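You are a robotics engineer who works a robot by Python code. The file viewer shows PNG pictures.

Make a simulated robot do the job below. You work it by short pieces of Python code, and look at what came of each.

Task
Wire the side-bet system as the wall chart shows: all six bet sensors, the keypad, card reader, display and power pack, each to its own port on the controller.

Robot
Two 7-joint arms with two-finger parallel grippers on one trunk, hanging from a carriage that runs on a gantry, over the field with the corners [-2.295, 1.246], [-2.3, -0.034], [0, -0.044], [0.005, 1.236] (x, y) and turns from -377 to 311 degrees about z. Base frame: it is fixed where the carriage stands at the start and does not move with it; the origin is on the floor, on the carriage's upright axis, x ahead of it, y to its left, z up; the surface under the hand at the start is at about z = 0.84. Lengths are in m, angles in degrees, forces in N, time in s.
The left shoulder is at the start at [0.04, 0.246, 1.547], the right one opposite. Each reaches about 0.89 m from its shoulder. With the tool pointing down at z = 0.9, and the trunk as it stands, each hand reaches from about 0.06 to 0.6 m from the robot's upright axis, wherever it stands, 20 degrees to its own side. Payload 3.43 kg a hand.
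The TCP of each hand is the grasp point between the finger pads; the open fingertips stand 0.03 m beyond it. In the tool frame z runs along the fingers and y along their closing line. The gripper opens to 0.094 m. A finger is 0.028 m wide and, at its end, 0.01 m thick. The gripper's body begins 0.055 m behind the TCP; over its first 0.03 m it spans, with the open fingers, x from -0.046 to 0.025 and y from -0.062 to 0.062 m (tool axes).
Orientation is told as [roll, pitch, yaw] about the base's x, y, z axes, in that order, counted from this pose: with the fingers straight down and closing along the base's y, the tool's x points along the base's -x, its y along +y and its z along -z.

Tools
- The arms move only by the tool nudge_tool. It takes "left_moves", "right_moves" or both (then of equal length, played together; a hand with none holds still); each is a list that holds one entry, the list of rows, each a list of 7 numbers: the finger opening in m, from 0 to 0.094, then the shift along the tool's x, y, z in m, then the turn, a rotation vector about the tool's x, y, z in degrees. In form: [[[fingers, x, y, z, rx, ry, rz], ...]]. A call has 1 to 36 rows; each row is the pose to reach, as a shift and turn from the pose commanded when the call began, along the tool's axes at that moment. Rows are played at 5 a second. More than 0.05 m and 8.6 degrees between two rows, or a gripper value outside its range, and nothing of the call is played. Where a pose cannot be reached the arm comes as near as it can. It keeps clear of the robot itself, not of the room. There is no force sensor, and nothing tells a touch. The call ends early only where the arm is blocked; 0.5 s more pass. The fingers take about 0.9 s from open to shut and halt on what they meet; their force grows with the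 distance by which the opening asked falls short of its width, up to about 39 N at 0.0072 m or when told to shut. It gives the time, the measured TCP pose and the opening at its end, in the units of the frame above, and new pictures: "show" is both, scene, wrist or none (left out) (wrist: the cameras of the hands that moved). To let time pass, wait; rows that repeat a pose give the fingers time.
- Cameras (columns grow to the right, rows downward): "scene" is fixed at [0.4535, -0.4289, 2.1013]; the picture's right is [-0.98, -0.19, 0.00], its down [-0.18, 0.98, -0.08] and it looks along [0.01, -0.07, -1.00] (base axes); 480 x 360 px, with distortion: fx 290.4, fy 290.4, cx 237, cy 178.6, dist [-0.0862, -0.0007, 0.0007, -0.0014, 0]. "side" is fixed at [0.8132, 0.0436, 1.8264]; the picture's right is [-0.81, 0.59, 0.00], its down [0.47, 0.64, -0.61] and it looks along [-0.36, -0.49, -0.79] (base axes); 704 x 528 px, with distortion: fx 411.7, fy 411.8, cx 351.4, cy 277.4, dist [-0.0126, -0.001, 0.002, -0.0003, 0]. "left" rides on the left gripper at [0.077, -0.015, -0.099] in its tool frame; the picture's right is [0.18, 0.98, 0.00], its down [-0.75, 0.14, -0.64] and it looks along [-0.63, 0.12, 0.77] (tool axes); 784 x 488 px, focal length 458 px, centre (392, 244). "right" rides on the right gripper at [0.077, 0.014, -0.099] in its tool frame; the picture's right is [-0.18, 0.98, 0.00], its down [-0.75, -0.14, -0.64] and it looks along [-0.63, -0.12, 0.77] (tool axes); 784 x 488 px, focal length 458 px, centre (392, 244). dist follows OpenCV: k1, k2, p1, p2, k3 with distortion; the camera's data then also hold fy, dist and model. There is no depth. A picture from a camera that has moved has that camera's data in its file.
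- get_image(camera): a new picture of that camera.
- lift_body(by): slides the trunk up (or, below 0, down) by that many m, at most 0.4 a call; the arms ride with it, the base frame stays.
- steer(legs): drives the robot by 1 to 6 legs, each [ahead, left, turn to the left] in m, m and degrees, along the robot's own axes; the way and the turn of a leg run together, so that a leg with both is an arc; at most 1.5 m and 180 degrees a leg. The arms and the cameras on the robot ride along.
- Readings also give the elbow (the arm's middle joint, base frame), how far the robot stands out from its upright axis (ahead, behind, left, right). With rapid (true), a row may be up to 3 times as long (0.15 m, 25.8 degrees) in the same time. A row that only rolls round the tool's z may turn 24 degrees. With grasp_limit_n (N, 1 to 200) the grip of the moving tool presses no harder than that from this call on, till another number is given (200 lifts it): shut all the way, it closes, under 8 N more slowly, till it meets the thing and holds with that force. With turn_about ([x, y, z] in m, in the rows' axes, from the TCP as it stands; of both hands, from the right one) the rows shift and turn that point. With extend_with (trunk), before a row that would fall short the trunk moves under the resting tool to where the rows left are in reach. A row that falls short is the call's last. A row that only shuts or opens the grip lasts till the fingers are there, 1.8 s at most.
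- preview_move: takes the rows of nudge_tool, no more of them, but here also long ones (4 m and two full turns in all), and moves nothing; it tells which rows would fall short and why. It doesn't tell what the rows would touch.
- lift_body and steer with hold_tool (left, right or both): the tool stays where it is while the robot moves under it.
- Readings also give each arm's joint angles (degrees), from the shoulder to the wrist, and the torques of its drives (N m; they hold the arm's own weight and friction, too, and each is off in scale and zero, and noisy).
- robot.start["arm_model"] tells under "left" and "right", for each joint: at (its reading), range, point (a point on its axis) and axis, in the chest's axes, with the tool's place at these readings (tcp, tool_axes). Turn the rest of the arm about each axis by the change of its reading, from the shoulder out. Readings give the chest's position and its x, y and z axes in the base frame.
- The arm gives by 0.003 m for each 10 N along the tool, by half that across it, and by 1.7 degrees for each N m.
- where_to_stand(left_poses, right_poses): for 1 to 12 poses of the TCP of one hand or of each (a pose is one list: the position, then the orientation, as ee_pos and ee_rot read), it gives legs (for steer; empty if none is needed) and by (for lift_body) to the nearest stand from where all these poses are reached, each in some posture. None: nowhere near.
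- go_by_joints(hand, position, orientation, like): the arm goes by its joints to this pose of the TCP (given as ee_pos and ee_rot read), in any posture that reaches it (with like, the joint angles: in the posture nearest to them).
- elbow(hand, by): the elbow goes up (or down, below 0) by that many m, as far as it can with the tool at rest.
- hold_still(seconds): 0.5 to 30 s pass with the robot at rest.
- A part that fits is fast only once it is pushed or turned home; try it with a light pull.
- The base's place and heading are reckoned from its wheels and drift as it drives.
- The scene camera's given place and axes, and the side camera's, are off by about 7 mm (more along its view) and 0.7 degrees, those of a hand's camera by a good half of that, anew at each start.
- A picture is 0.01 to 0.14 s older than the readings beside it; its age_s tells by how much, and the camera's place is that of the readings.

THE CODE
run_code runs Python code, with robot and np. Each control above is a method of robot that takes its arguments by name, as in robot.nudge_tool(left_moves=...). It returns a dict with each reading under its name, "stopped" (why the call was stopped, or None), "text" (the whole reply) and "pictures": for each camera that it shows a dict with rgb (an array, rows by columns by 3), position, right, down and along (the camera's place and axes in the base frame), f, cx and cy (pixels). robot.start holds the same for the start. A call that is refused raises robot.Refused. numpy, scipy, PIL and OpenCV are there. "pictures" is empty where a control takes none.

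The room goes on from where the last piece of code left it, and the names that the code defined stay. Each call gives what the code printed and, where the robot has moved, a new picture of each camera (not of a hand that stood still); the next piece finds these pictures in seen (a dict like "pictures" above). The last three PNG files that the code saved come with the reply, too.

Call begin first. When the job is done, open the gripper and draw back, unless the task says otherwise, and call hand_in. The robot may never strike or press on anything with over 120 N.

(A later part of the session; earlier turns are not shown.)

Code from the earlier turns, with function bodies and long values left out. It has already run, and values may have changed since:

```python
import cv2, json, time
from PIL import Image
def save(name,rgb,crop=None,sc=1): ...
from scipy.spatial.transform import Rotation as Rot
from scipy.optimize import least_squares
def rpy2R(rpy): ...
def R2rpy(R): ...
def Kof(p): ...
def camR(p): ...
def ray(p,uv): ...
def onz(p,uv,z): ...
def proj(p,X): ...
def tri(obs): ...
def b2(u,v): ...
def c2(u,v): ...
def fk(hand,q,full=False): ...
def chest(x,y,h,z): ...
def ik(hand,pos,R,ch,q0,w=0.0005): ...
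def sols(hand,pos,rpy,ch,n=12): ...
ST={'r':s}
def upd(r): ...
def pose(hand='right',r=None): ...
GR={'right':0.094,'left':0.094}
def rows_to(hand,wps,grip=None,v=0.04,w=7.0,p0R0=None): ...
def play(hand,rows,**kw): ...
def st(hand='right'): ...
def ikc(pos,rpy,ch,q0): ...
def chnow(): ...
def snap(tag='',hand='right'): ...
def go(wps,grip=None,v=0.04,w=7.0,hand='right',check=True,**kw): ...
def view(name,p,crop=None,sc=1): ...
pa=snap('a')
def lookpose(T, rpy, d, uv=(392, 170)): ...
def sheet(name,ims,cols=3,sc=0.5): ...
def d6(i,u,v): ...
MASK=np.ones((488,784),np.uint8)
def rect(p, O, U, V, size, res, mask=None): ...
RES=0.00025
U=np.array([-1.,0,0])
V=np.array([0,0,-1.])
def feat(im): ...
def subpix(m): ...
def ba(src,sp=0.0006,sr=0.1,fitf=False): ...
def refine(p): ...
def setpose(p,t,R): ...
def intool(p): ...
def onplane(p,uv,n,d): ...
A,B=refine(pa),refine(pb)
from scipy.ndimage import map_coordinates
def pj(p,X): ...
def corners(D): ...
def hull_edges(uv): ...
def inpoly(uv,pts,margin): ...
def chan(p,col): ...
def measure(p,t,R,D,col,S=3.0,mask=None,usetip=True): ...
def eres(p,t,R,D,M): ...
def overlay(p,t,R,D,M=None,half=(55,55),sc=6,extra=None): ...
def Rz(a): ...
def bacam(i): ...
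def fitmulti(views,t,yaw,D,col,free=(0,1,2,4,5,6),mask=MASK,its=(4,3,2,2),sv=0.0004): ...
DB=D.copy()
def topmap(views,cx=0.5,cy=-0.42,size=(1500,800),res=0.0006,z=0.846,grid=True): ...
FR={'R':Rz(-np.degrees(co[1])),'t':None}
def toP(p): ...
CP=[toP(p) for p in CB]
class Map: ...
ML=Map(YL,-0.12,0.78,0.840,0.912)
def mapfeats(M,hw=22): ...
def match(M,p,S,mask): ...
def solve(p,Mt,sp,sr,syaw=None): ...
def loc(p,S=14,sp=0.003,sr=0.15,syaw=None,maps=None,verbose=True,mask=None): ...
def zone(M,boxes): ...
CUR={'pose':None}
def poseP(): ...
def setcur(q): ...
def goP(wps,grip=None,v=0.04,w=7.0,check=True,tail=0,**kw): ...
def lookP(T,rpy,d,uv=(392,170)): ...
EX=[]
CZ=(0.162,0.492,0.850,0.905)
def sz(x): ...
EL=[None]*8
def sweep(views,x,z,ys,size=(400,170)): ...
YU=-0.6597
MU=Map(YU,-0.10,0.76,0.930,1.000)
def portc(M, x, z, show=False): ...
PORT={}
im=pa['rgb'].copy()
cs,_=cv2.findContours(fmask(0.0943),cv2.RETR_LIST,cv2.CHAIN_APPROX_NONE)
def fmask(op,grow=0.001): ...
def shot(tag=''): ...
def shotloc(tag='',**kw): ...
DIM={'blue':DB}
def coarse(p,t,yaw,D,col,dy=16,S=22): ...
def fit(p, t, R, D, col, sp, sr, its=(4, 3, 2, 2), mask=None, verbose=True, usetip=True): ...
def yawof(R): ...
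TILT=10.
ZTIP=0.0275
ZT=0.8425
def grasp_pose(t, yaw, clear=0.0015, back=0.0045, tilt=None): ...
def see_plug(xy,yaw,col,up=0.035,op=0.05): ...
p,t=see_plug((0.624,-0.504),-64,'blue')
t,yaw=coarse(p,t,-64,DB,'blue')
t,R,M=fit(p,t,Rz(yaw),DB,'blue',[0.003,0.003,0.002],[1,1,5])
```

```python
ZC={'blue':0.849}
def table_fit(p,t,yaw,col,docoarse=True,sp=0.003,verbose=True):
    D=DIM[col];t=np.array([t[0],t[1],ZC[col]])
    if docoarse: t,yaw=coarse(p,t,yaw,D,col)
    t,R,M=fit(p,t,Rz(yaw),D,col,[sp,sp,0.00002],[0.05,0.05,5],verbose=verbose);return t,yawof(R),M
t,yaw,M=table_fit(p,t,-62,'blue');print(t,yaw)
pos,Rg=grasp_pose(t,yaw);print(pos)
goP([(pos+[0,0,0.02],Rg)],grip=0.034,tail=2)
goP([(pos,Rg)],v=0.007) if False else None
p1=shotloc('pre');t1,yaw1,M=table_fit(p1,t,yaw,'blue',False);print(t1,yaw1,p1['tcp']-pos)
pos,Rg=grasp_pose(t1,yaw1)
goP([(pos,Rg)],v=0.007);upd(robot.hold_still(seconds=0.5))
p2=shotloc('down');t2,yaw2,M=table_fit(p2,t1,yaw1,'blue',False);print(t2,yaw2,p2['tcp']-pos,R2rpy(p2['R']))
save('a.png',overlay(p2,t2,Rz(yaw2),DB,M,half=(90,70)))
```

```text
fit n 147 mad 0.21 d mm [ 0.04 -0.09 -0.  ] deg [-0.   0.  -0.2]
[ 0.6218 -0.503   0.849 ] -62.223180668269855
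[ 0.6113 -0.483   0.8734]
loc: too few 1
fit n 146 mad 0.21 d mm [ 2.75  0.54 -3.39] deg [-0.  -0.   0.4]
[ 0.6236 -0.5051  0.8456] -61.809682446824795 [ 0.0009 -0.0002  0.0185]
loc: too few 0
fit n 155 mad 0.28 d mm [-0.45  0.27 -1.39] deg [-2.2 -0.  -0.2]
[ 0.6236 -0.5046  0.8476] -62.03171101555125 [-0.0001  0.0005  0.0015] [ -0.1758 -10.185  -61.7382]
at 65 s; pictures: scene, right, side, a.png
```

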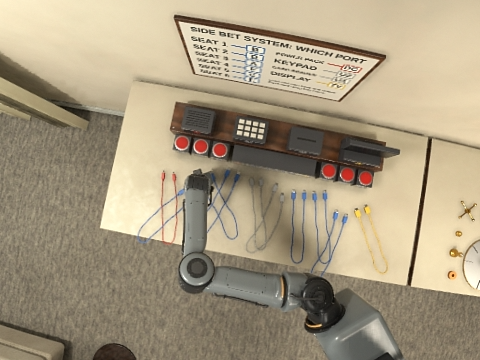

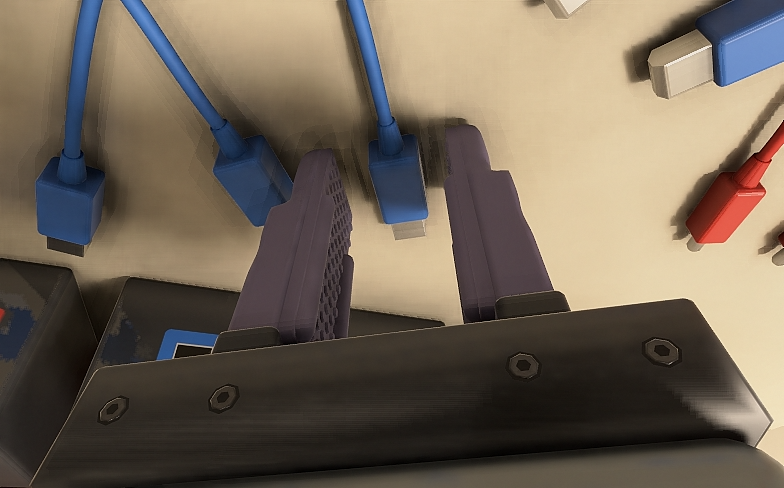

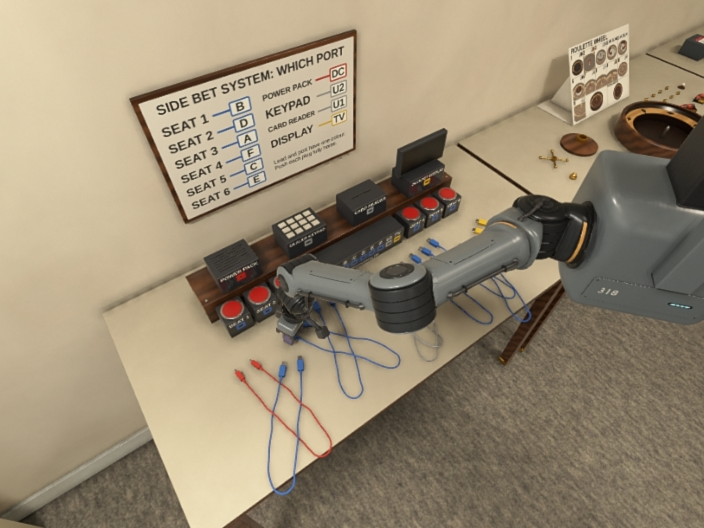

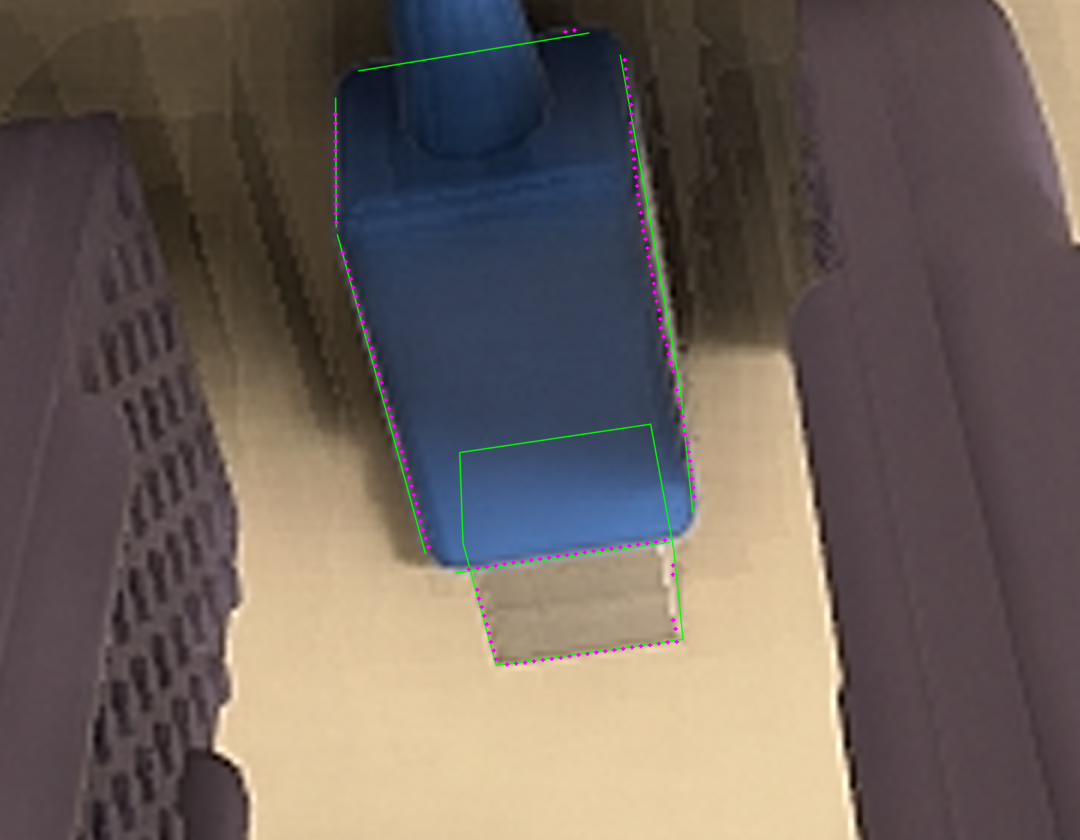

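```python
def rob(e): return np.sign(e)*np.sqrt(np.log1p(e*e))
def fit(p,t,R,D,col,sp,sr,its=(4,3,2,2),mask=None,verbose=True,usetip=True):
    mask=p['mask'] if mask is None else mask;x=np.zeros(6);sp=np.array(sp,float);sr=np.radians(sr)
    un=lambda x:(t+R@x[:3],R@Rot.from_rotvec(x[3:]).as_matrix())
    for S in its:
        M=measure(p,*un(x),D,col,S,mask,usetip)
        if len(M)<10: print('fit: few edges',len(M));return (*un(x),M)
        r=least_squares(lambda x:np.r_[0.5*rob(eres(p,*un(x),D,M)/(0.25*S)),x[:3]/sp,x[3:]/sr],x,x_scale=[1e-3]*3+[0.02]*3);x=r.x
    if verbose: print('fit n',len(M),'mad %.2f'%np.median(np.abs(eres(p,*un(x),D,M))),'d mm',np.round(x[:3]*1e3,2),'deg',np.round(np.degrees(x[3:]),1))
    return (*un(x),M)
def solve(p,Mt,sp,sr,syaw=None):
    syaw=syaw or sr;R=p['R'];t=p['tcp']
    def cam(x): return setpose(p,t+x[:3],Rot.from_rotvec(x[3:]).as_matrix()@R)
    def f(x):
        e=((pj(cam(x),Mt[:,:3])[0]-Mt[:,3:5])/0.2).ravel()
        return np.r_[e/(1+e*e/4)**0.25,x[:3]/sp,x[3:]/np.radians([sr,sr,syaw])]
    r=least_squares(f,np.zeros(6),x_scale=0.001)
    return cam(r.x),r
for q in(p,p1,p2):
    tt,yy,M=table_fit(q,t,yaw,'blue',False);print(tt,yy,q['tcp'],'in tool',q['R'].T@(tt-q['tcp']))
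print('rear corner z',(p2['tcp']+p2['R']@[0.0135,0,ZTIP])[2])
```

```text
fit n 147 mad 0.22 d mm [-0.   -0.01 -0.  ] deg [-0.  0. -0.]
[ 0.6218 -0.503   0.849 ] -62.25607582233363 [ 0.6123 -0.4867  0.9094] in tool [-0.0078  0.0013  0.0628]
fit n 148 mad 0.26 d mm [-0.46  0.95 -0.  ] deg [-0.  0.  0.]
[ 0.6225 -0.5021  0.849 ] -62.21031674607365 [ 0.6123 -0.4832  0.892 ] in tool [-0.0139  0.0003  0.046 ]
fit n 157 mad 0.19 d mm [ 0.75  1.11 -0.  ] deg [-0.  -0.   0.1]
[ 0.6232 -0.5031  0.849 ] -62.12405716871437 [ 0.6129 -0.4848  0.8749] in tool [-0.0161  0.0005  0.0292]
rear corner z 0.8454324810359707
at 65 s; pictures: none, as the robot has not moved
```

```python
t2,yaw2,M=table_fit(p2,t,yaw,'blue',False);pos,Rg=grasp_pose(t2,yaw2);setcur(p2);print(pos-p2['tcp'])
goP([(pos,Rg)]);upd(robot.hold_still(seconds=0.5))
p3=shot('down');t3,yaw3,M=table_fit(p3,t2,yaw2,'blue',False);print(t3,yaw3,p3['tcp'],'in tool',p3['R'].T@(t3-p3['tcp']))
def grip(g,n=1,**kw): return play('right',[[g,0,0,0,0,0,0]]*n,**kw)
grip(0.0,grasp_limit_n=15);st();grip(0.0,3,grasp_limit_n=200);st()
p4=shot('closed')
HT=p3['R'].T@(t3-p3['tcp']);HR=p3['R'].T@Rz(yaw3)
goP([(p4['tcp']+[0,0,0.03],None)],v=0.01);upd(robot.hold_still(seconds=0.5));p5=shotloc('lift');st()
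sheet('a.png',[overlay(intool(q),HT,HR,DB,half=(60,70),sc=4) for q in(p3,p4,p5)],3,1)
```

```text
fit n 157 mad 0.19 d mm [ 0.75  1.11 -0.  ] deg [-0.  -0.   0.1]
[-0.0002  0.0016 -0.0015]
fit n 142 mad 0.18 d mm [-1.25 -0.05 -0.  ] deg [-0.   0.  -0.1]
[ 0.6226 -0.502   0.849 ] -62.21135661902887 [ 0.6121 -0.4827  0.8731] in tool [-0.0174  0.0002  0.0276]
right t 68.2 pos [0.6129, -0.4847, 0.8732] rot [0.3, -10.2, -62.6] open 0.0154 q [101.1, 35.4, 115.7, 92.1, 48.5, 3.2, -116.5] base [0.0033, -0.0339, 39.7] chest [-0.0001, -0.0361, 1.2468]
right t 68.9 pos [0.6129, -0.4847, 0.8732] rot [0.3, -10.2, -62.6] open 0.0147 q [101.1, 35.4, 115.7, 92.1, 48.5, 3.2, -116.5] base [0.0033, -0.0339, 39.7] chest [-0.0001, -0.0361, 1.2468]
loc n 16 med px 0.08 d mm [-0.64  0.48  1.34] deg [-0.09 -0.01  0.04] sd mm [0.16 0.18 0.24]
right t 70.5 pos [0.6138, -0.484, 0.902] rot [0.3, -10.2, -62.6] open 0.0147 q [104.1, 34.1, 112.2, 93.9, 50.1, 4.8, -117.4] base [0.0033, -0.0339, 39.7] chest [-0.0002, -0.0366, 1.2505]
at 71 s; pictures: scene, right, side, a.png
```

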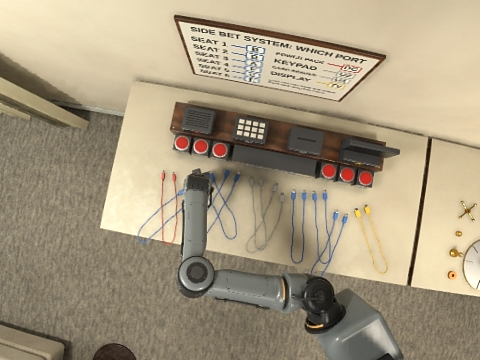

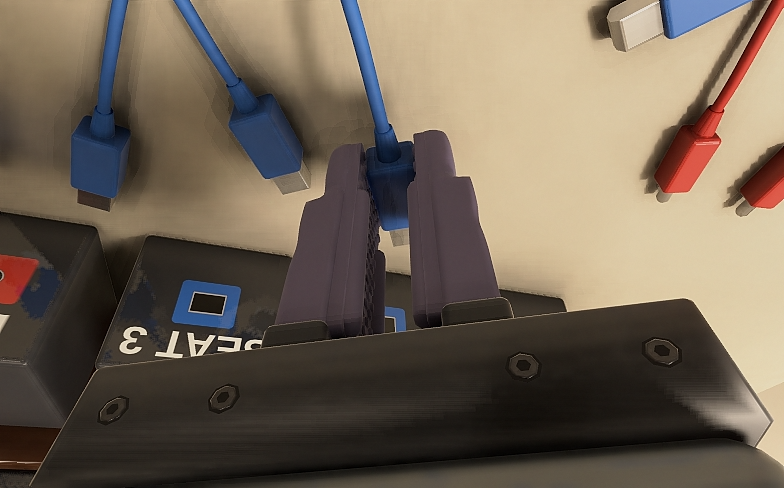

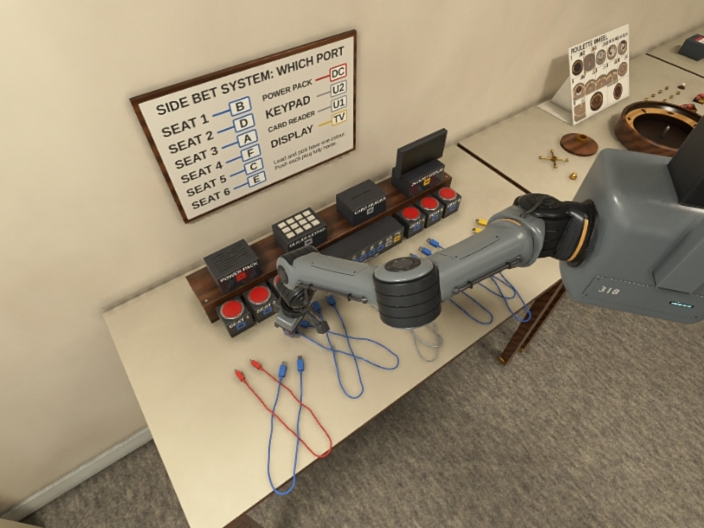

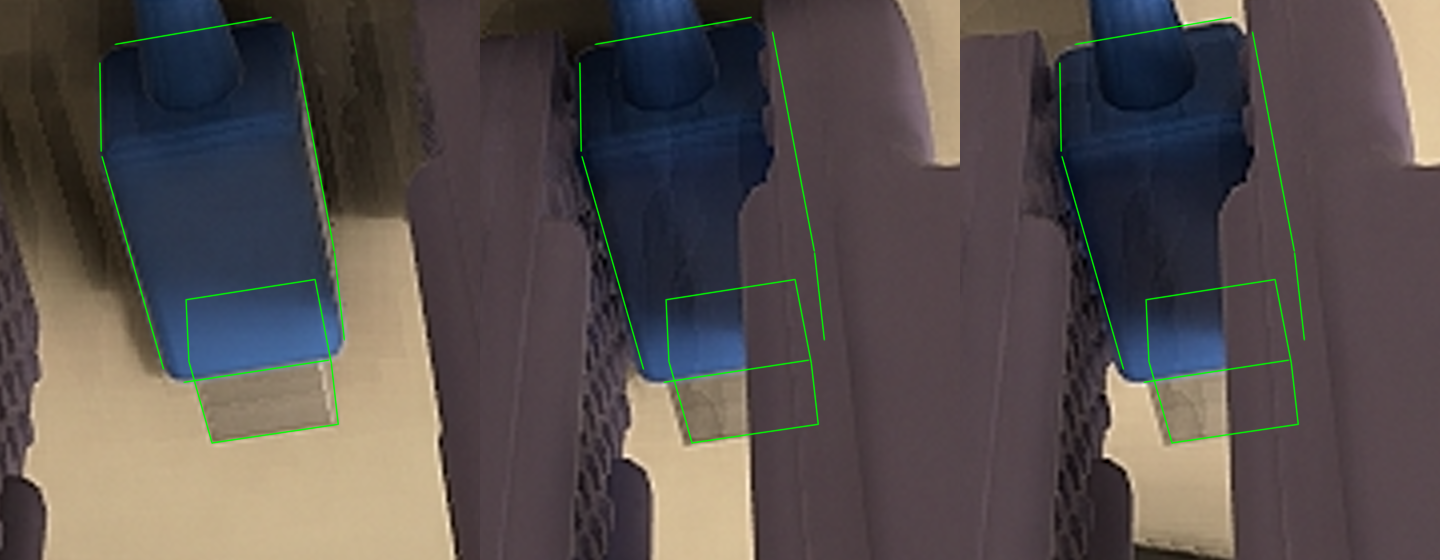

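```python
OFF={'t':np.array([-0.0006,0.0008,0.0012]),'r':np.radians([-0.08,0.02,0.0])}
def raw(tag=''):
    q=toP(refine(snap(tag)));q['mask']=fmask(q['open']);return q
def withoff(q): return setpose(q,q['tcp']+OFF['t'],Rot.from_rotvec(OFF['r']).as_matrix()@q['R'])
def poseP():
    if CUR['pose'] is not None and CUR['clock']==ST['r']['clock']: return CUR['pose']
    t,R=pose('right');return FR['R']@t+FR['t']+OFF['t'],Rot.from_rotvec(OFF['r']).as_matrix()@FR['R']@R
def shot(tag=''):
    q=withoff(raw(tag));q['located']=False;setcur(q);return q
def shotloc(tag='',gain=0.5,**kw):
    r0=raw(tag);q=withoff(r0);q['located']=False;kw.setdefault('sp',0.0015);kw.setdefault('sr',0.12);l=loc(q,**kw)
    if l is not None:
        OFF['t']=OFF['t']+gain*(l['tcp']-q['tcp']);OFF['r']=OFF['r']+gain*Rot.from_matrix(l['R']@q['R'].T).as_rotvec();l['located']=True;q=l
    setcur(q);return q
q3=withoff(p3);t3,yaw3,M=table_fit(q3,t2,yaw2,'blue',False);HT=q3['R'].T@(t3-q3['tcp']);HR=q3['R'].T@Rz(yaw3);print(HT)
def handmask(op):
    m=np.ones((488,784),np.uint8);p=intool(pa)
    for parts in([(0.0135,0.0,0.028),(0.0135,0,-0.045),(0.012,0.011,0.028),(0.012,0.011,-0.045)],[(0.0145,-0.0014,0.004),(0.0145,-0.0014,-0.045),(0.011,0.016,0.004),(0.011,0.017,-0.045)]):
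        B_=np.array([[a*xx,(op/2+b-0.0006),c] for a in(-1,1) for xx,b,c in parts])
        cv2.fillConvexPoly(m,cv2.convexHull(np.round(pj(p,B_)[0]).astype(np.int32)),0)
    return m
def hand_fit(p,HT,HR,col,sp=(0.0006,0.0008,0.0002),sr=(0.3,0.4,0.4),verbose=True,usetip=True):
    return fit(intool(p),HT,HR,DIM[col],col,sp,sr,its=(3,2,2),mask=handmask(p['open']),verbose=verbose,usetip=usetip)
ht,hr,M=hand_fit(p5,HT,HR,'blue');print(ht,hr)
im1=overlay(intool(p5),ht,hr,DB,M,half=(45,65),sc=7)
RPORT=Rz(-90)
def tool_for(port,gap,ht,hr,col,dx=0,dz=0):
    # gap: from the metal tip's end to the face; negative = inside
    t=PORT[port]+[dx,DIM[col][4]+gap,dz];R=RPORT@hr.T;return t-R@ht,R
def plug_err(p,port,ht,hr,col):
    t=p['tcp']+p['R']@ht;R=p['R']@hr;tip=t+R[:,0]*DIM[col][4]
    return (tip-PORT[port])*1e3,Rot.from_matrix(R@RPORT.T).as_rotvec(degrees=True)
pos,R=tool_for('S2',0.012,ht,hr,'blue');print(pos,R2rpy(R))
goP([(pos+[0,0.01,0.003],R),(pos,R)],v=0.015);upd(robot.hold_still(seconds=0.5))
p6=shotloc('al');print(plug_err(p6,'S2',ht,hr,'blue'))
pos,R=tool_for('S2',0.005,ht,hr,'blue');goP([(pos,R)]);upd(robot.hold_still(seconds=0.5))
p6=shotloc('al');print(plug_err(p6,'S2',ht,hr,'blue'))
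def holepoly(port,w=0.013,h=0.0095): return [PORT[port]+np.array([[a*w/2,0,b*h/2] for a,b in((1,1),(1,-1),(-1,-1),(-1,1))])]
ht2,hr2,M=hand_fit(p6,ht,hr,'blue')
sheet('a.png',[im1,overlay(p6,p6['tcp']+p6['R']@ht,p6['R']@hr,DB,M,half=(45,65),sc=7,extra=holepoly('S2'))],2,1)
```

```text
fit n 152 mad 0.15 d mm [-0.82 -0.42 -0.  ] deg [-0.  -0.   0.1]
[-0.0185 -0.      0.029 ]
fit n 78 mad 0.30 d mm [ 0.08 -0.56  0.03] deg [-0.  -0.2 -0.1]
[-0.0186 -0.0006  0.029 ] [[-0.9844  0.0027 -0.1757]
 [ 0.002   1.      0.0042]
 [ 0.1757  0.0038 -0.9844]]
[ 0.637  -0.5332  0.9019] [  0.2434 -10.1195 -90.1591]
loc n 78 med px 0.07 d mm [ 0.22 -0.15 -0.6 ] deg [-0.15 -0.02  0.03] sd mm [0.03 0.02 0.05]
(array([ 0.2273, 11.8838, -0.205 ]), array([-0.0343,  0.1792,  0.1096]))
loc n 85 med px 0.07 d mm [ 0.53 -0.22 -0.54] deg [-0.07 -0.07 -0.02] sd mm [0.03 0.02 0.04]
(array([ 0.214 ,  4.9319, -0.3329]), array([-0.0718,  0.1686,  0.1328]))
fit n 47 mad 0.40 d mm [0.08 0.16 0.02] deg [ 0.  -0.2 -0.1]
at 74 s; pictures: scene, right, side, a.png
```

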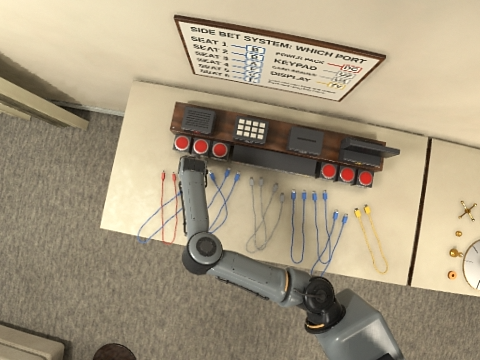

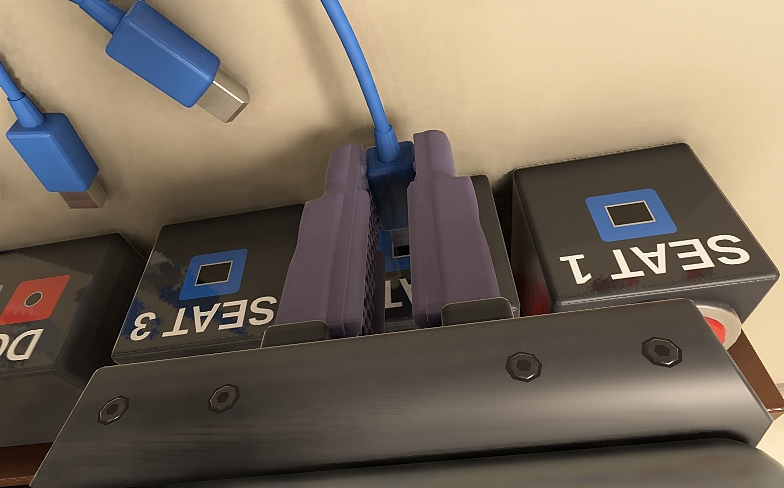

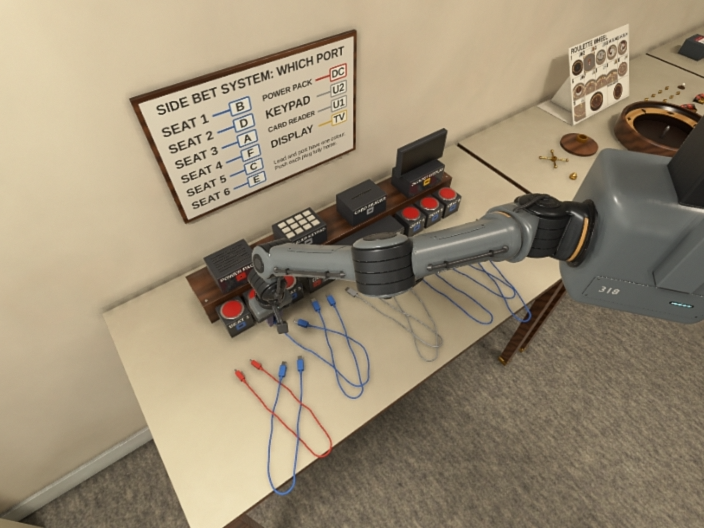

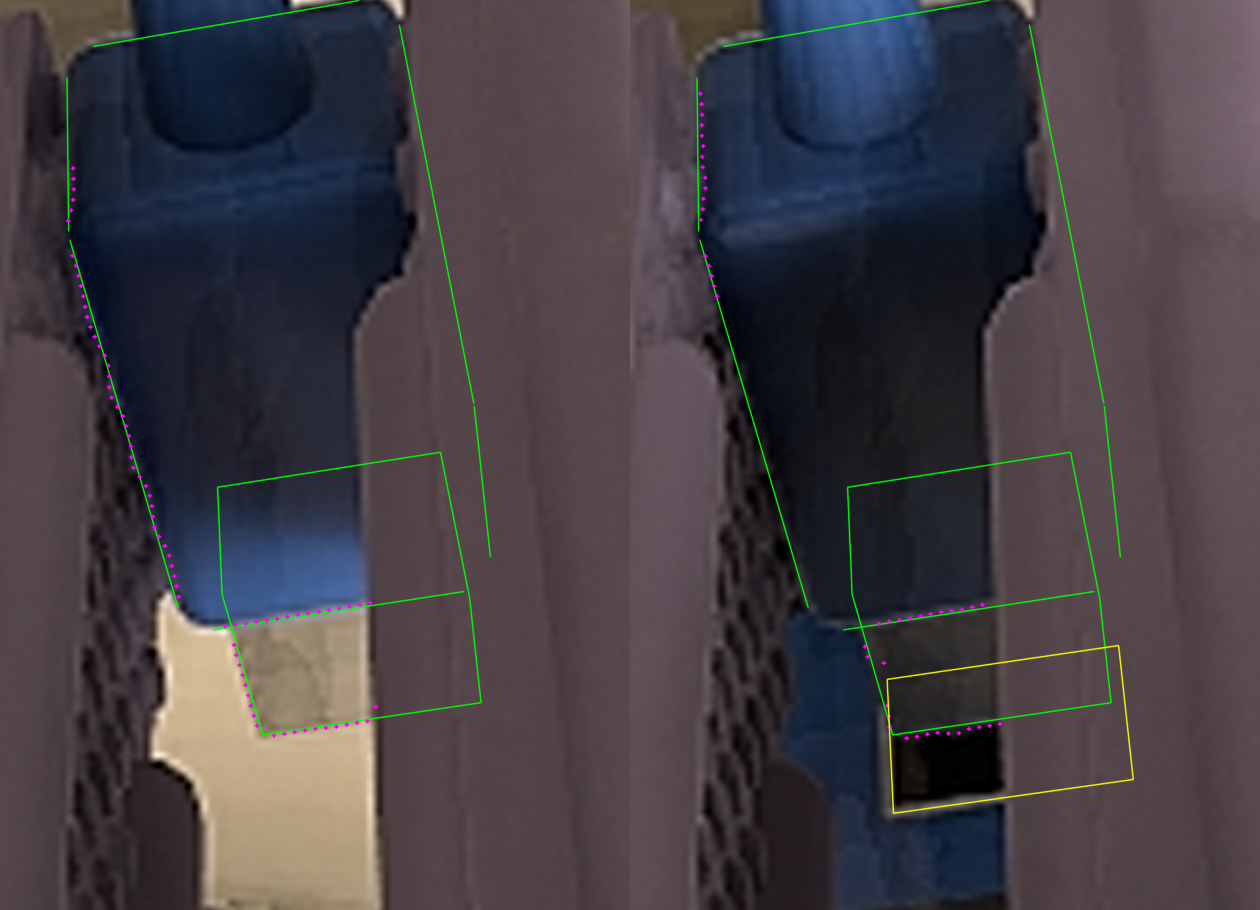

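```python
def rel(d,grip=None,n=1,rv=None,hold=0.5,**kw):
    t,R=poseP();dl=R.T@np.array(d,float);g=GR['right'] if grip is None else grip;rr=np.zeros(3) if rv is None else R.T@np.array(rv)
    r=play('right',[[g,*map(float,dl*(i+1)/n),*map(float,rr*(i+1)/n)] for i in range(n)],**kw)
    if 'out of reach' in r['text'] or 'block' in r['text']: print(r['text'])
    if hold: upd(robot.hold_still(seconds=hold))
    return r
IM=[]
e,_=plug_err(p6,'S2',ht,hr,'blue');cmd=e.copy()
for d in([-e[0],-3.5,-e[2]],[0,-3,0],[0,-3,0]):
    rel(np.array(d)*1e-3,n=2);cmd+=d;q=shotloc('in',verbose=False);e,a=plug_err(q,'S2',ht,hr,'blue')
    print('cmd',np.round(cmd,2),'seen',np.round(e,2),np.round(a,2),ST['r']['right_joint torques'])
    IM.append(overlay(q,q['tcp']+q['R']@ht,q['R']@hr,DB,None,half=(35,65),sc=6,extra=holepoly('S2')))
    if e[1]-cmd[1]>1.2: break
sheet('a.png',IM,3,1)
```

```text
cmd [0.   1.43 0.  ] seen [0.15 0.68 0.54] [-0.12  0.18  0.12] [9.27, -6.57, -6.74, -3.44, -0.53, -0.15, 0.2]
cmd [ 0.   -1.57  0.  ] seen [-0.35 -0.35 -0.02] [0.09 0.16 0.14] [9.06, -5.86, -7.9, -3.71, -1.0, -0.1, 0.2]
at 76 s; pictures: scene, right, side, a.png
```

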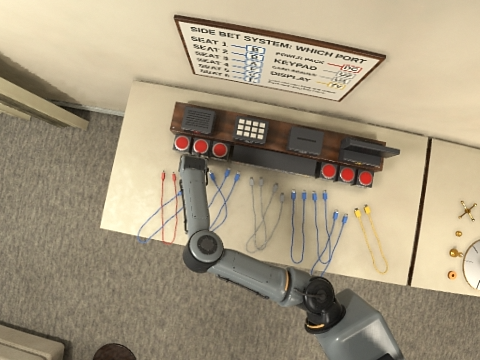

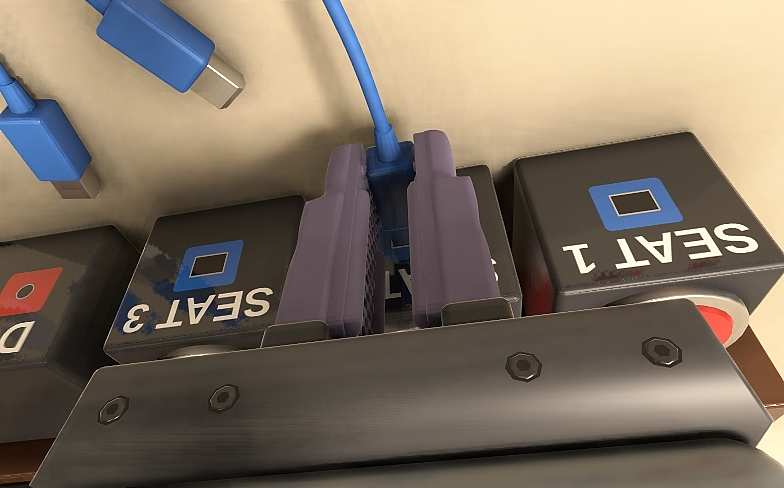

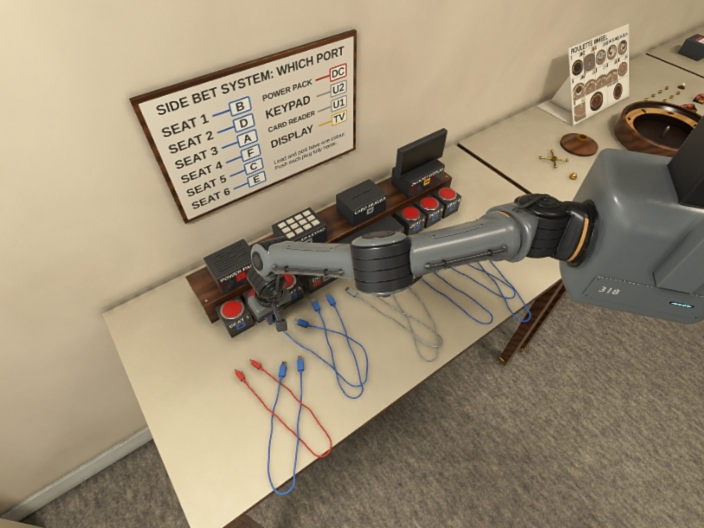

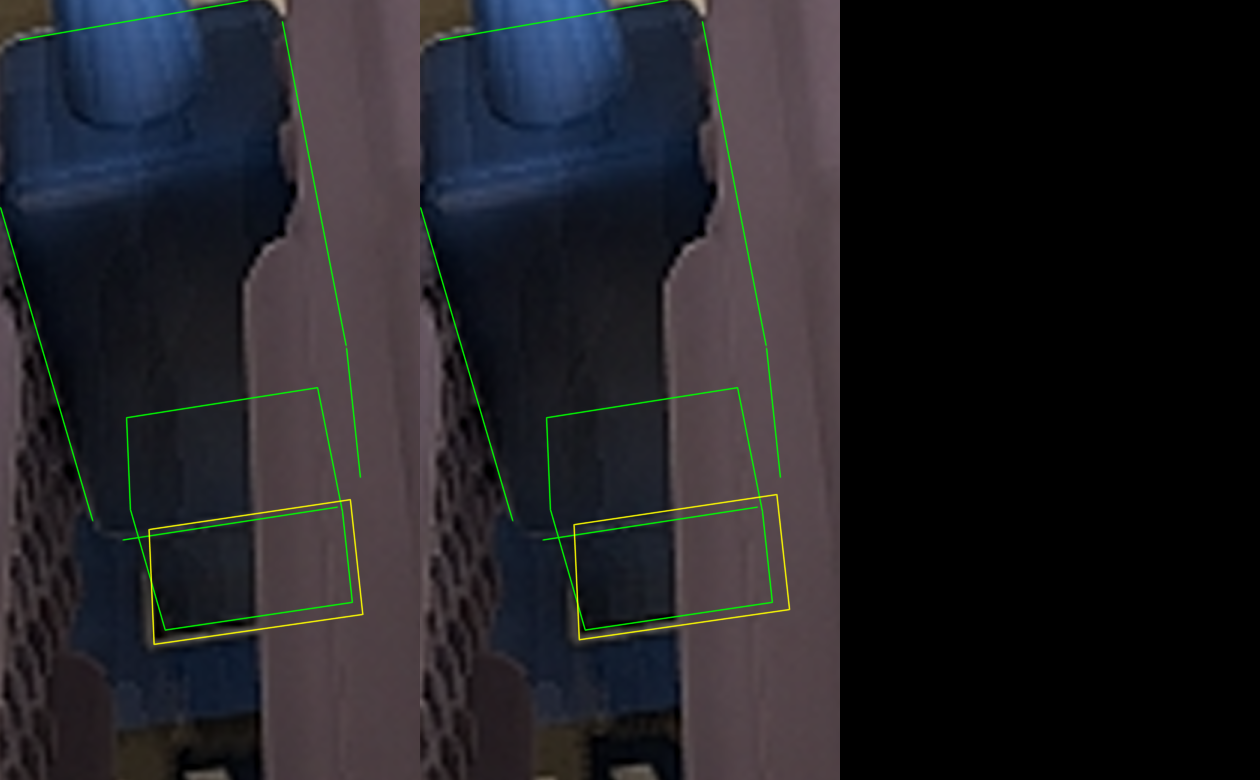

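```python
def jac():
    q=np.array(ST['r']['right_joint angles']);cp,cR=chnow();t0,R0_=fk('right',q);J=np.zeros((3,7))
    tip=np.array([-0.02,0,0.03])
    for i in range(7):
        dq=q.copy();dq[i]+=0.01;t1,R1=fk('right',dq);J[:,i]=cR@((t1+R1@tip)-(t0+R0_@tip))/np.radians(0.01)
    return J
def tq(): return np.array(ST['r']['right_joint torques'])
def force(t0):
    w=1/np.array([1,1,0.6,0.5,0.15,0.15,0.1]);J=jac()
    return np.linalg.lstsq(J.T*w[:,None],(tq()-t0)*w,rcond=None)[0]
T0=np.array([9.27,-6.57,-6.74,-3.44,-0.53,-0.15,0.2]);print(jac());print(force(T0))
IM=[]
for d in([0,-2,0],):
    rel(np.array(d)*1e-3,n=2);cmd+=d;q=shotloc('in',verbose=False);e,a=plug_err(q,'S2',ht,hr,'blue')
    print('cmd',np.round(cmd,2),'seen',np.round(e,2),np.round(a,2),tq(),force(T0))
    IM.append(overlay(q,q['tcp']+q['R']@ht,q['R']@hr,DB,None,half=(35,65),sc=6,extra=holepoly('S2')))
save('a.png',np.clip(IM[0]*2.0,0,255).astype(np.uint8))
```

```text
[[ 0.2894 -0.4257  0.126  -0.4769  0.0075 -0.22   -0.0199]
 [ 0.2382 -0.3471  0.4528  0.0079  0.2782  0.0007  0.0001]
 [ 0.1098 -0.1648 -0.2991 -0.1411 -0.067  -0.0001 -0.    ]]
[-0.1959 -1.3706  1.554 ]
cmd [ 0.   -3.57  0.  ] seen [ 0.08 -1.71 -0.04] [0.15 0.21 0.11] [ 8.72 -5.67 -8.18 -3.91 -1.29 -0.21  0.18] [ 0.3321 -2.5625  0.9835]
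at 77 s; pictures: scene, side, a.png
```

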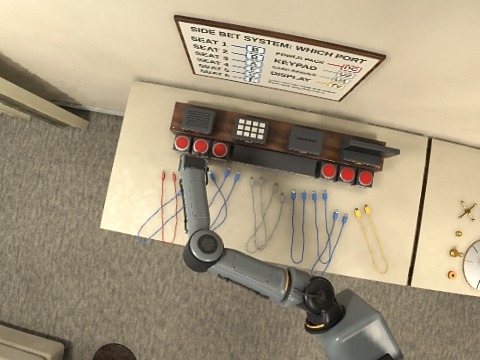

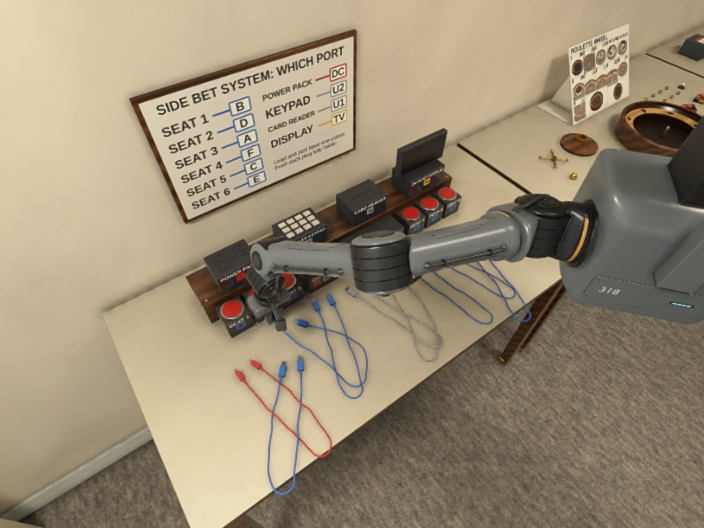

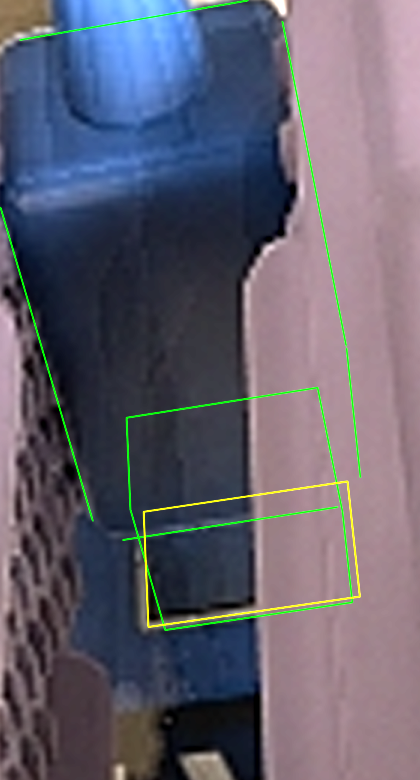

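```python
IM=[]
for k in range(7):
    d=[0,-2.5,0];rel(np.array(d)*1e-3,n=2);cmd+=d;q=shotloc('in',verbose=False);e,a=plug_err(q,'S2',ht,hr,'blue');F=force(T0)
    print('cmd',np.round(cmd,2),'seen',np.round(e,2),np.round(a,2),np.round(F,1),q['located'])
    IM.append(np.clip(1.7*overlay(q,q['tcp']+q['R']@ht,q['R']@hr,DB,None,half=(35,70),sc=4,extra=holepoly('S2')),0,255).astype(np.uint8))
    if F[1]<-12 or e[1]-cmd[1]>7: break
sheet('a.png',IM,4,1)
```

```text
cmd [ 0.   -6.07  0.  ] seen [ 0.28 -2.57 -0.04] [0.21 0.24 0.1 ] [ 0.6 -3.4  1.1] True
cmd [ 0.   -8.57  0.  ] seen [ 0.18 -5.29 -0.05] [0.26 0.27 0.1 ] [ 0.7 -4.5  0.6] True
cmd [  0.   -11.07   0.  ] seen [ 0.39 -6.26 -0.06] [0.43 0.37 0.05] [ 2.4 -7.5 -0.7] True
cmd [  0.   -13.57   0.  ] seen [ 0.42 -6.88 -0.06] [0.57 0.4  0.04] [ 3.2 -9.6 -1.7] True
cmd [  0.   -16.07   0.  ] seen [  0.37 -10.59  -0.05] [0.47 0.3  0.08] [ 1.7 -7.7 -0.8] True
cmd [  0.   -18.57   0.  ] seen [  0.39 -11.33  -0.09] [0.47 0.33 0.1 ] [  2.5 -10.3  -3.9] True
at 84 s; pictures: scene, right, side, a.png
```

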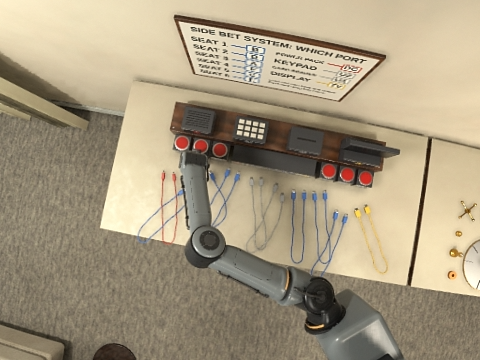

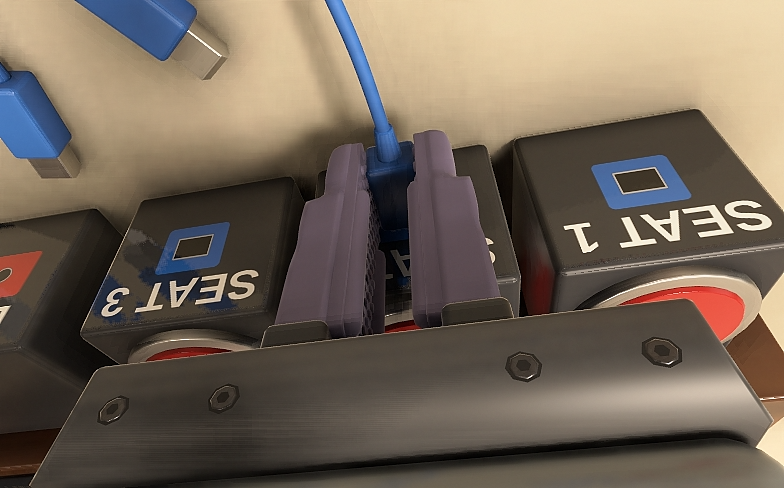

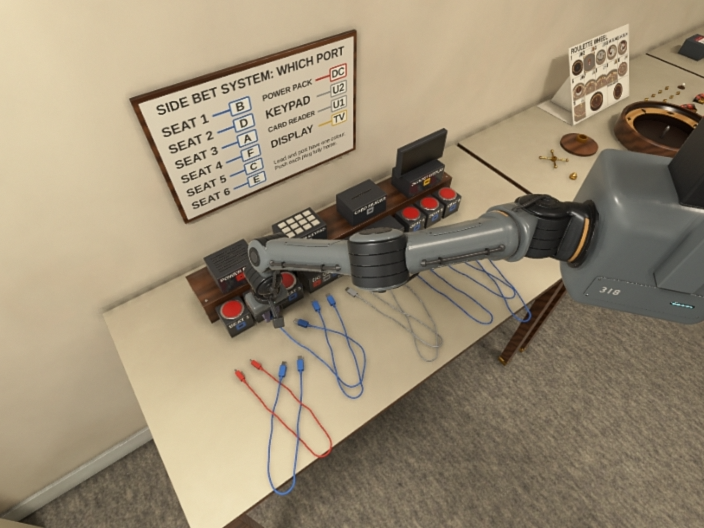

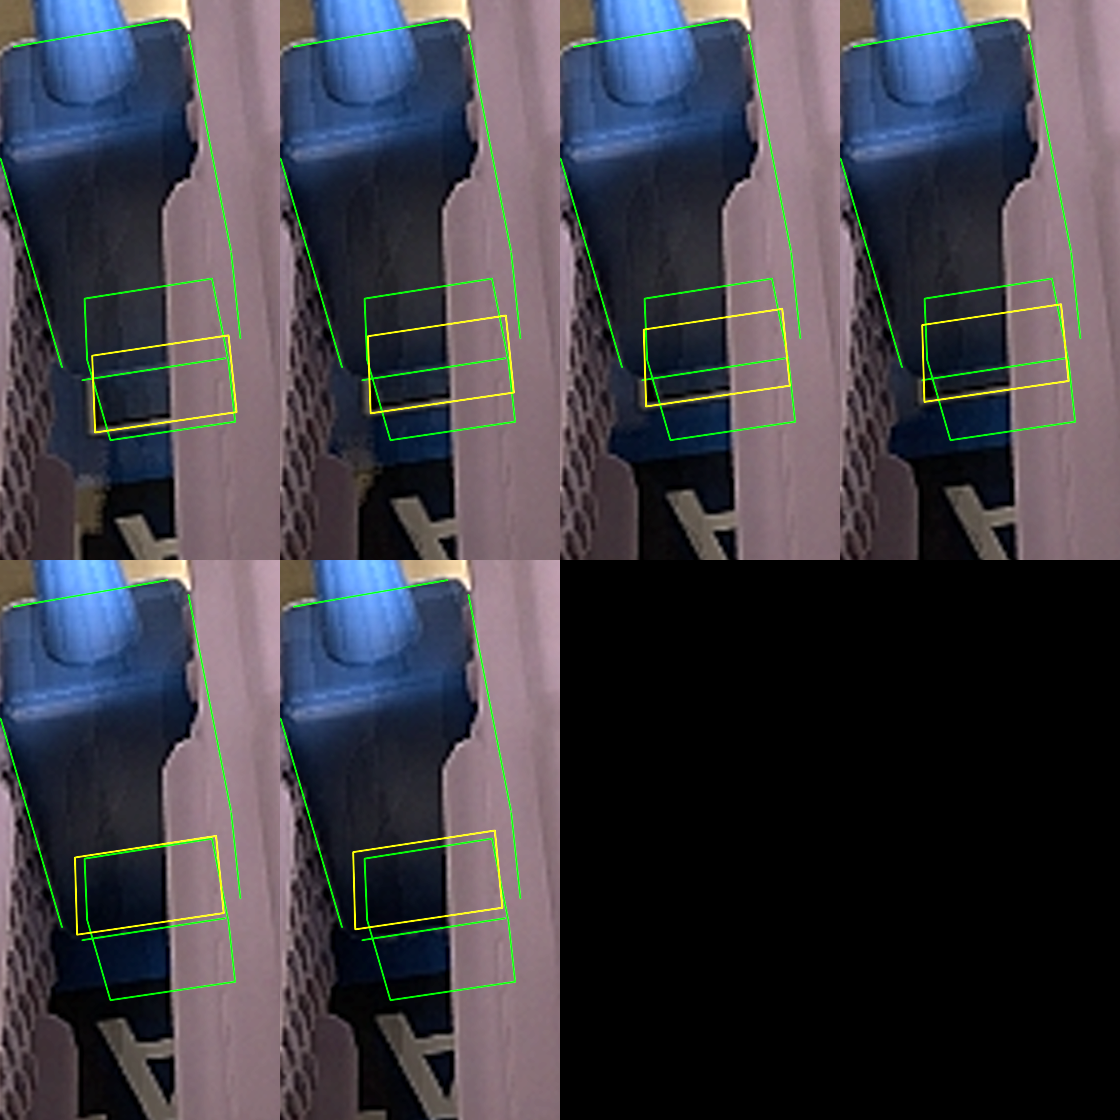

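```python
for d in([0,-3,0],[0,9.5,0],[0,2,0],[0,1.5,0],[0,-2,0]):
    rel(np.array(d)*1e-3,n=3);cmd+=d;q=shotloc('in',verbose=False);e,a=plug_err(q,'S2',ht,hr,'blue');F=force(T0)
    print('cmd',np.round(cmd,2),'seen',np.round(e,2),np.round(a,2),np.round(F,1),q['located'])
grip(0.024);st()
q=shotloc('rel');print(plug_err(q,'S2',ht,hr,'blue'))
rel([0,0.004,0.035],n=4);q2=shotloc('after')
tp=PORT['S2'].copy();t_,R_,M=fit(q2,tp,RPORT,DB,'blue',[0.002,0.001,0.00005],[0.5,0.5,1],usetip=False);print((t_-tp)*1e3)
sheet('a.png',[overlay(q,tp,RPORT,DB,half=(60,80),sc=5),overlay(q2,tp,RPORT,DB,M,half=(60,80),sc=5)],2,1)
```

```text
cmd [  0.   -21.57   0.  ] seen [  0.4  -11.37  -0.11] [0.91 0.33 0.2 ] [  3.  -15.1  -2.3] True
cmd [  0.   -12.07   0.  ] seen [  0.38 -11.35  -0.01] [0.15 0.06 0.26] [-2.1 -1.2  2.6] True
cmd [  0.   -10.07   0.  ] seen [  0.36 -11.34   0.01] [-0.12  0.17  0.1 ] [-0.2  2.5  3.3] True
cmd [ 0.   -8.57  0.  ] seen [  0.35 -11.33   0.02] [-0.25  0.19  0.11] [-0.6  4.2  3.8] True
cmd [  0.   -10.57   0.  ] seen [  0.35 -11.32   0.01] [-0.19  0.23  0.09] [0.3 2.4 2.7] True
right t 91.0 pos [0.639, -0.5581, 0.9015] rot [0.0, -10.1, -90.3] open 0.0236 q [107.5, 48.1, 114.8, 74.6, 44.9, 20.9, -90.5] base [0.0033, -0.0339, 39.7] chest [0.0007, -0.0359, 1.2504]
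loc n 77 med px 0.06 d mm [0.43 1.15 0.55] deg [ 0.05  0.01 -0.01] sd mm [0.03 0.02 0.03]
(array([  1.4299, -10.9134,   0.9696]), array([-0.1918,  0.2238,  0.1144]))
loc n 108 med px 0.05 d mm [-0.54 -0.82  0.32] deg [-0.07 -0.03 -0.12] sd mm [0.02 0.04 0.03]
fit n 61 mad 0.15 d mm [-0.15  0.39  0.  ] deg [0.2 0.1 0.1]
[0.3916 0.1451 0.0015]
at 93 s; pictures: scene, right, side, a.png
```

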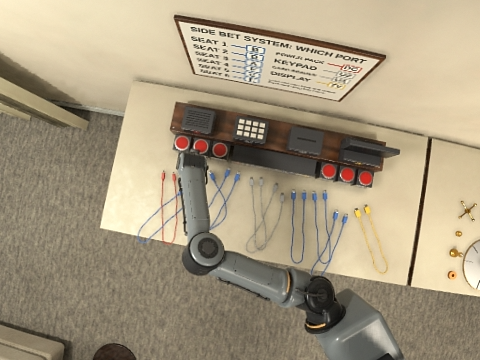

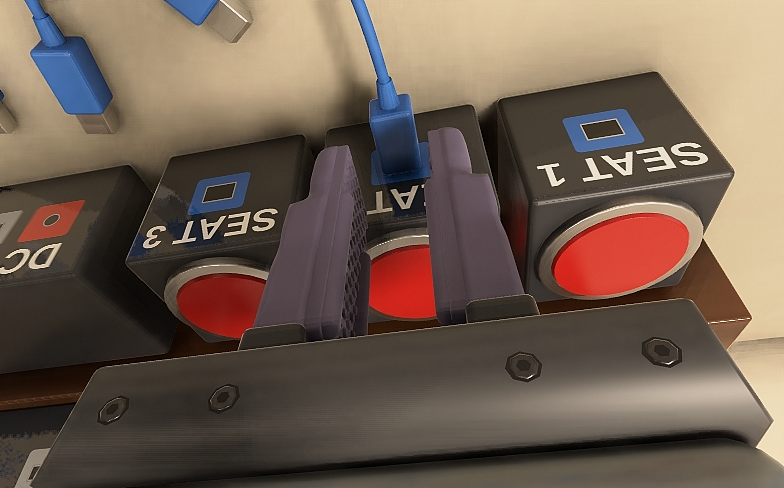

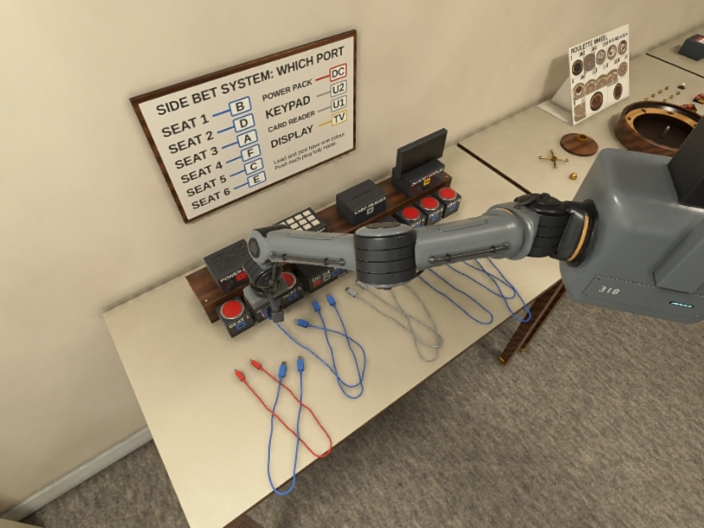

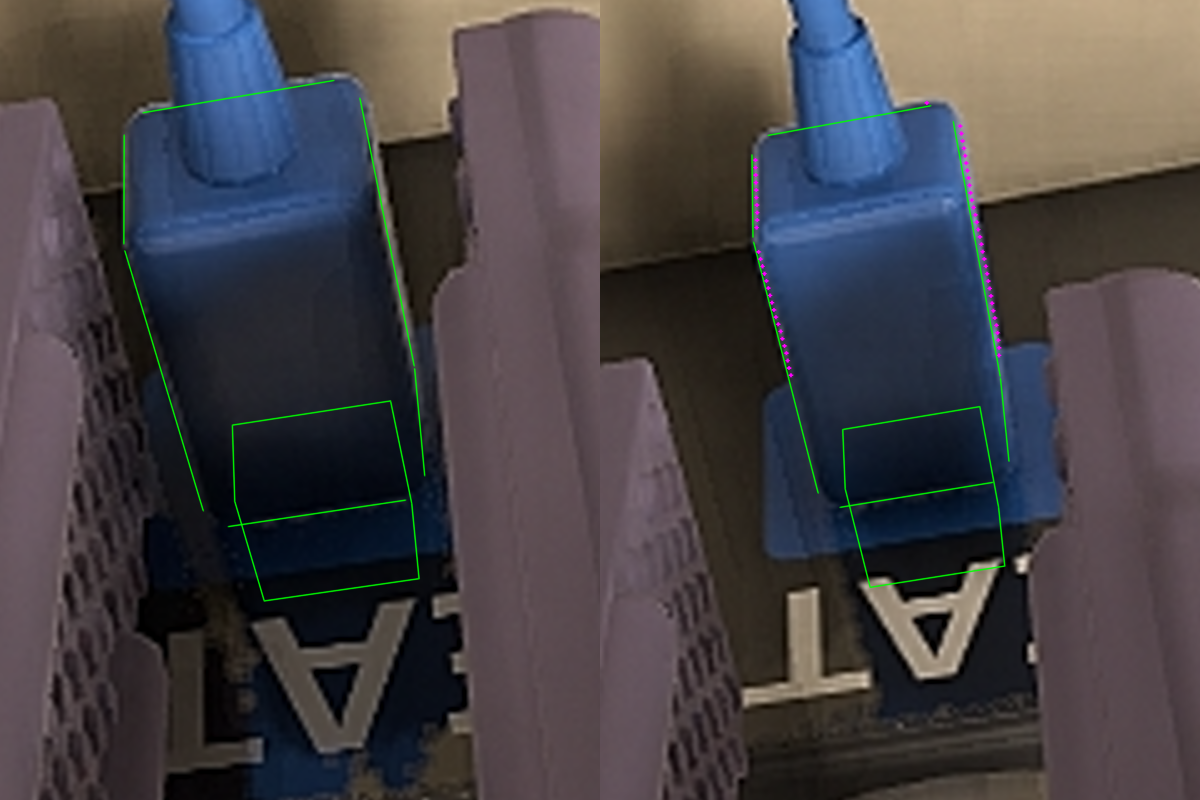

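```python
goP([([0.62,-0.50,1.0],[0,-10,-90])],grip=0.05)
vs=[CP[i] for i in(0,2,3,4,5,8,9,10,11)]+[toP(A)]
DG=np.array([0.028,0.0165,0.009,0.0015,0.011,0.012,0.0045])
t=np.array([0.4035,-0.526,0.847]);tt,yy=coarse(CP[4],t,-75,DG,'grey');print(tt,yy)
t,yaw,DG,dv,Ms=fitmulti(vs,tt,yy,DG,'grey',sv=0.0002,its=(4,4,3,2,2))
sheet('a.png',[overlay(p,t+dv[i],Rz(yaw),DG,Ms[i],sc=4) for i,p in enumerate(vs) if len(Ms[i])>30][:9],3,1)
```

```text
[ 0.4045 -0.5258  0.847 ] -75
t [ 0.4043 -0.5256  0.8471] yaw -74.81 D [27.7957 16.4695  8.9082  1.5     8.0413 11.9689  4.3644] n [107, 99, 86, 108, 82, 92, 95, 65, 64, 134] mad 0.13659827528689927
at 94 s; pictures: scene, right, side, a.png
```

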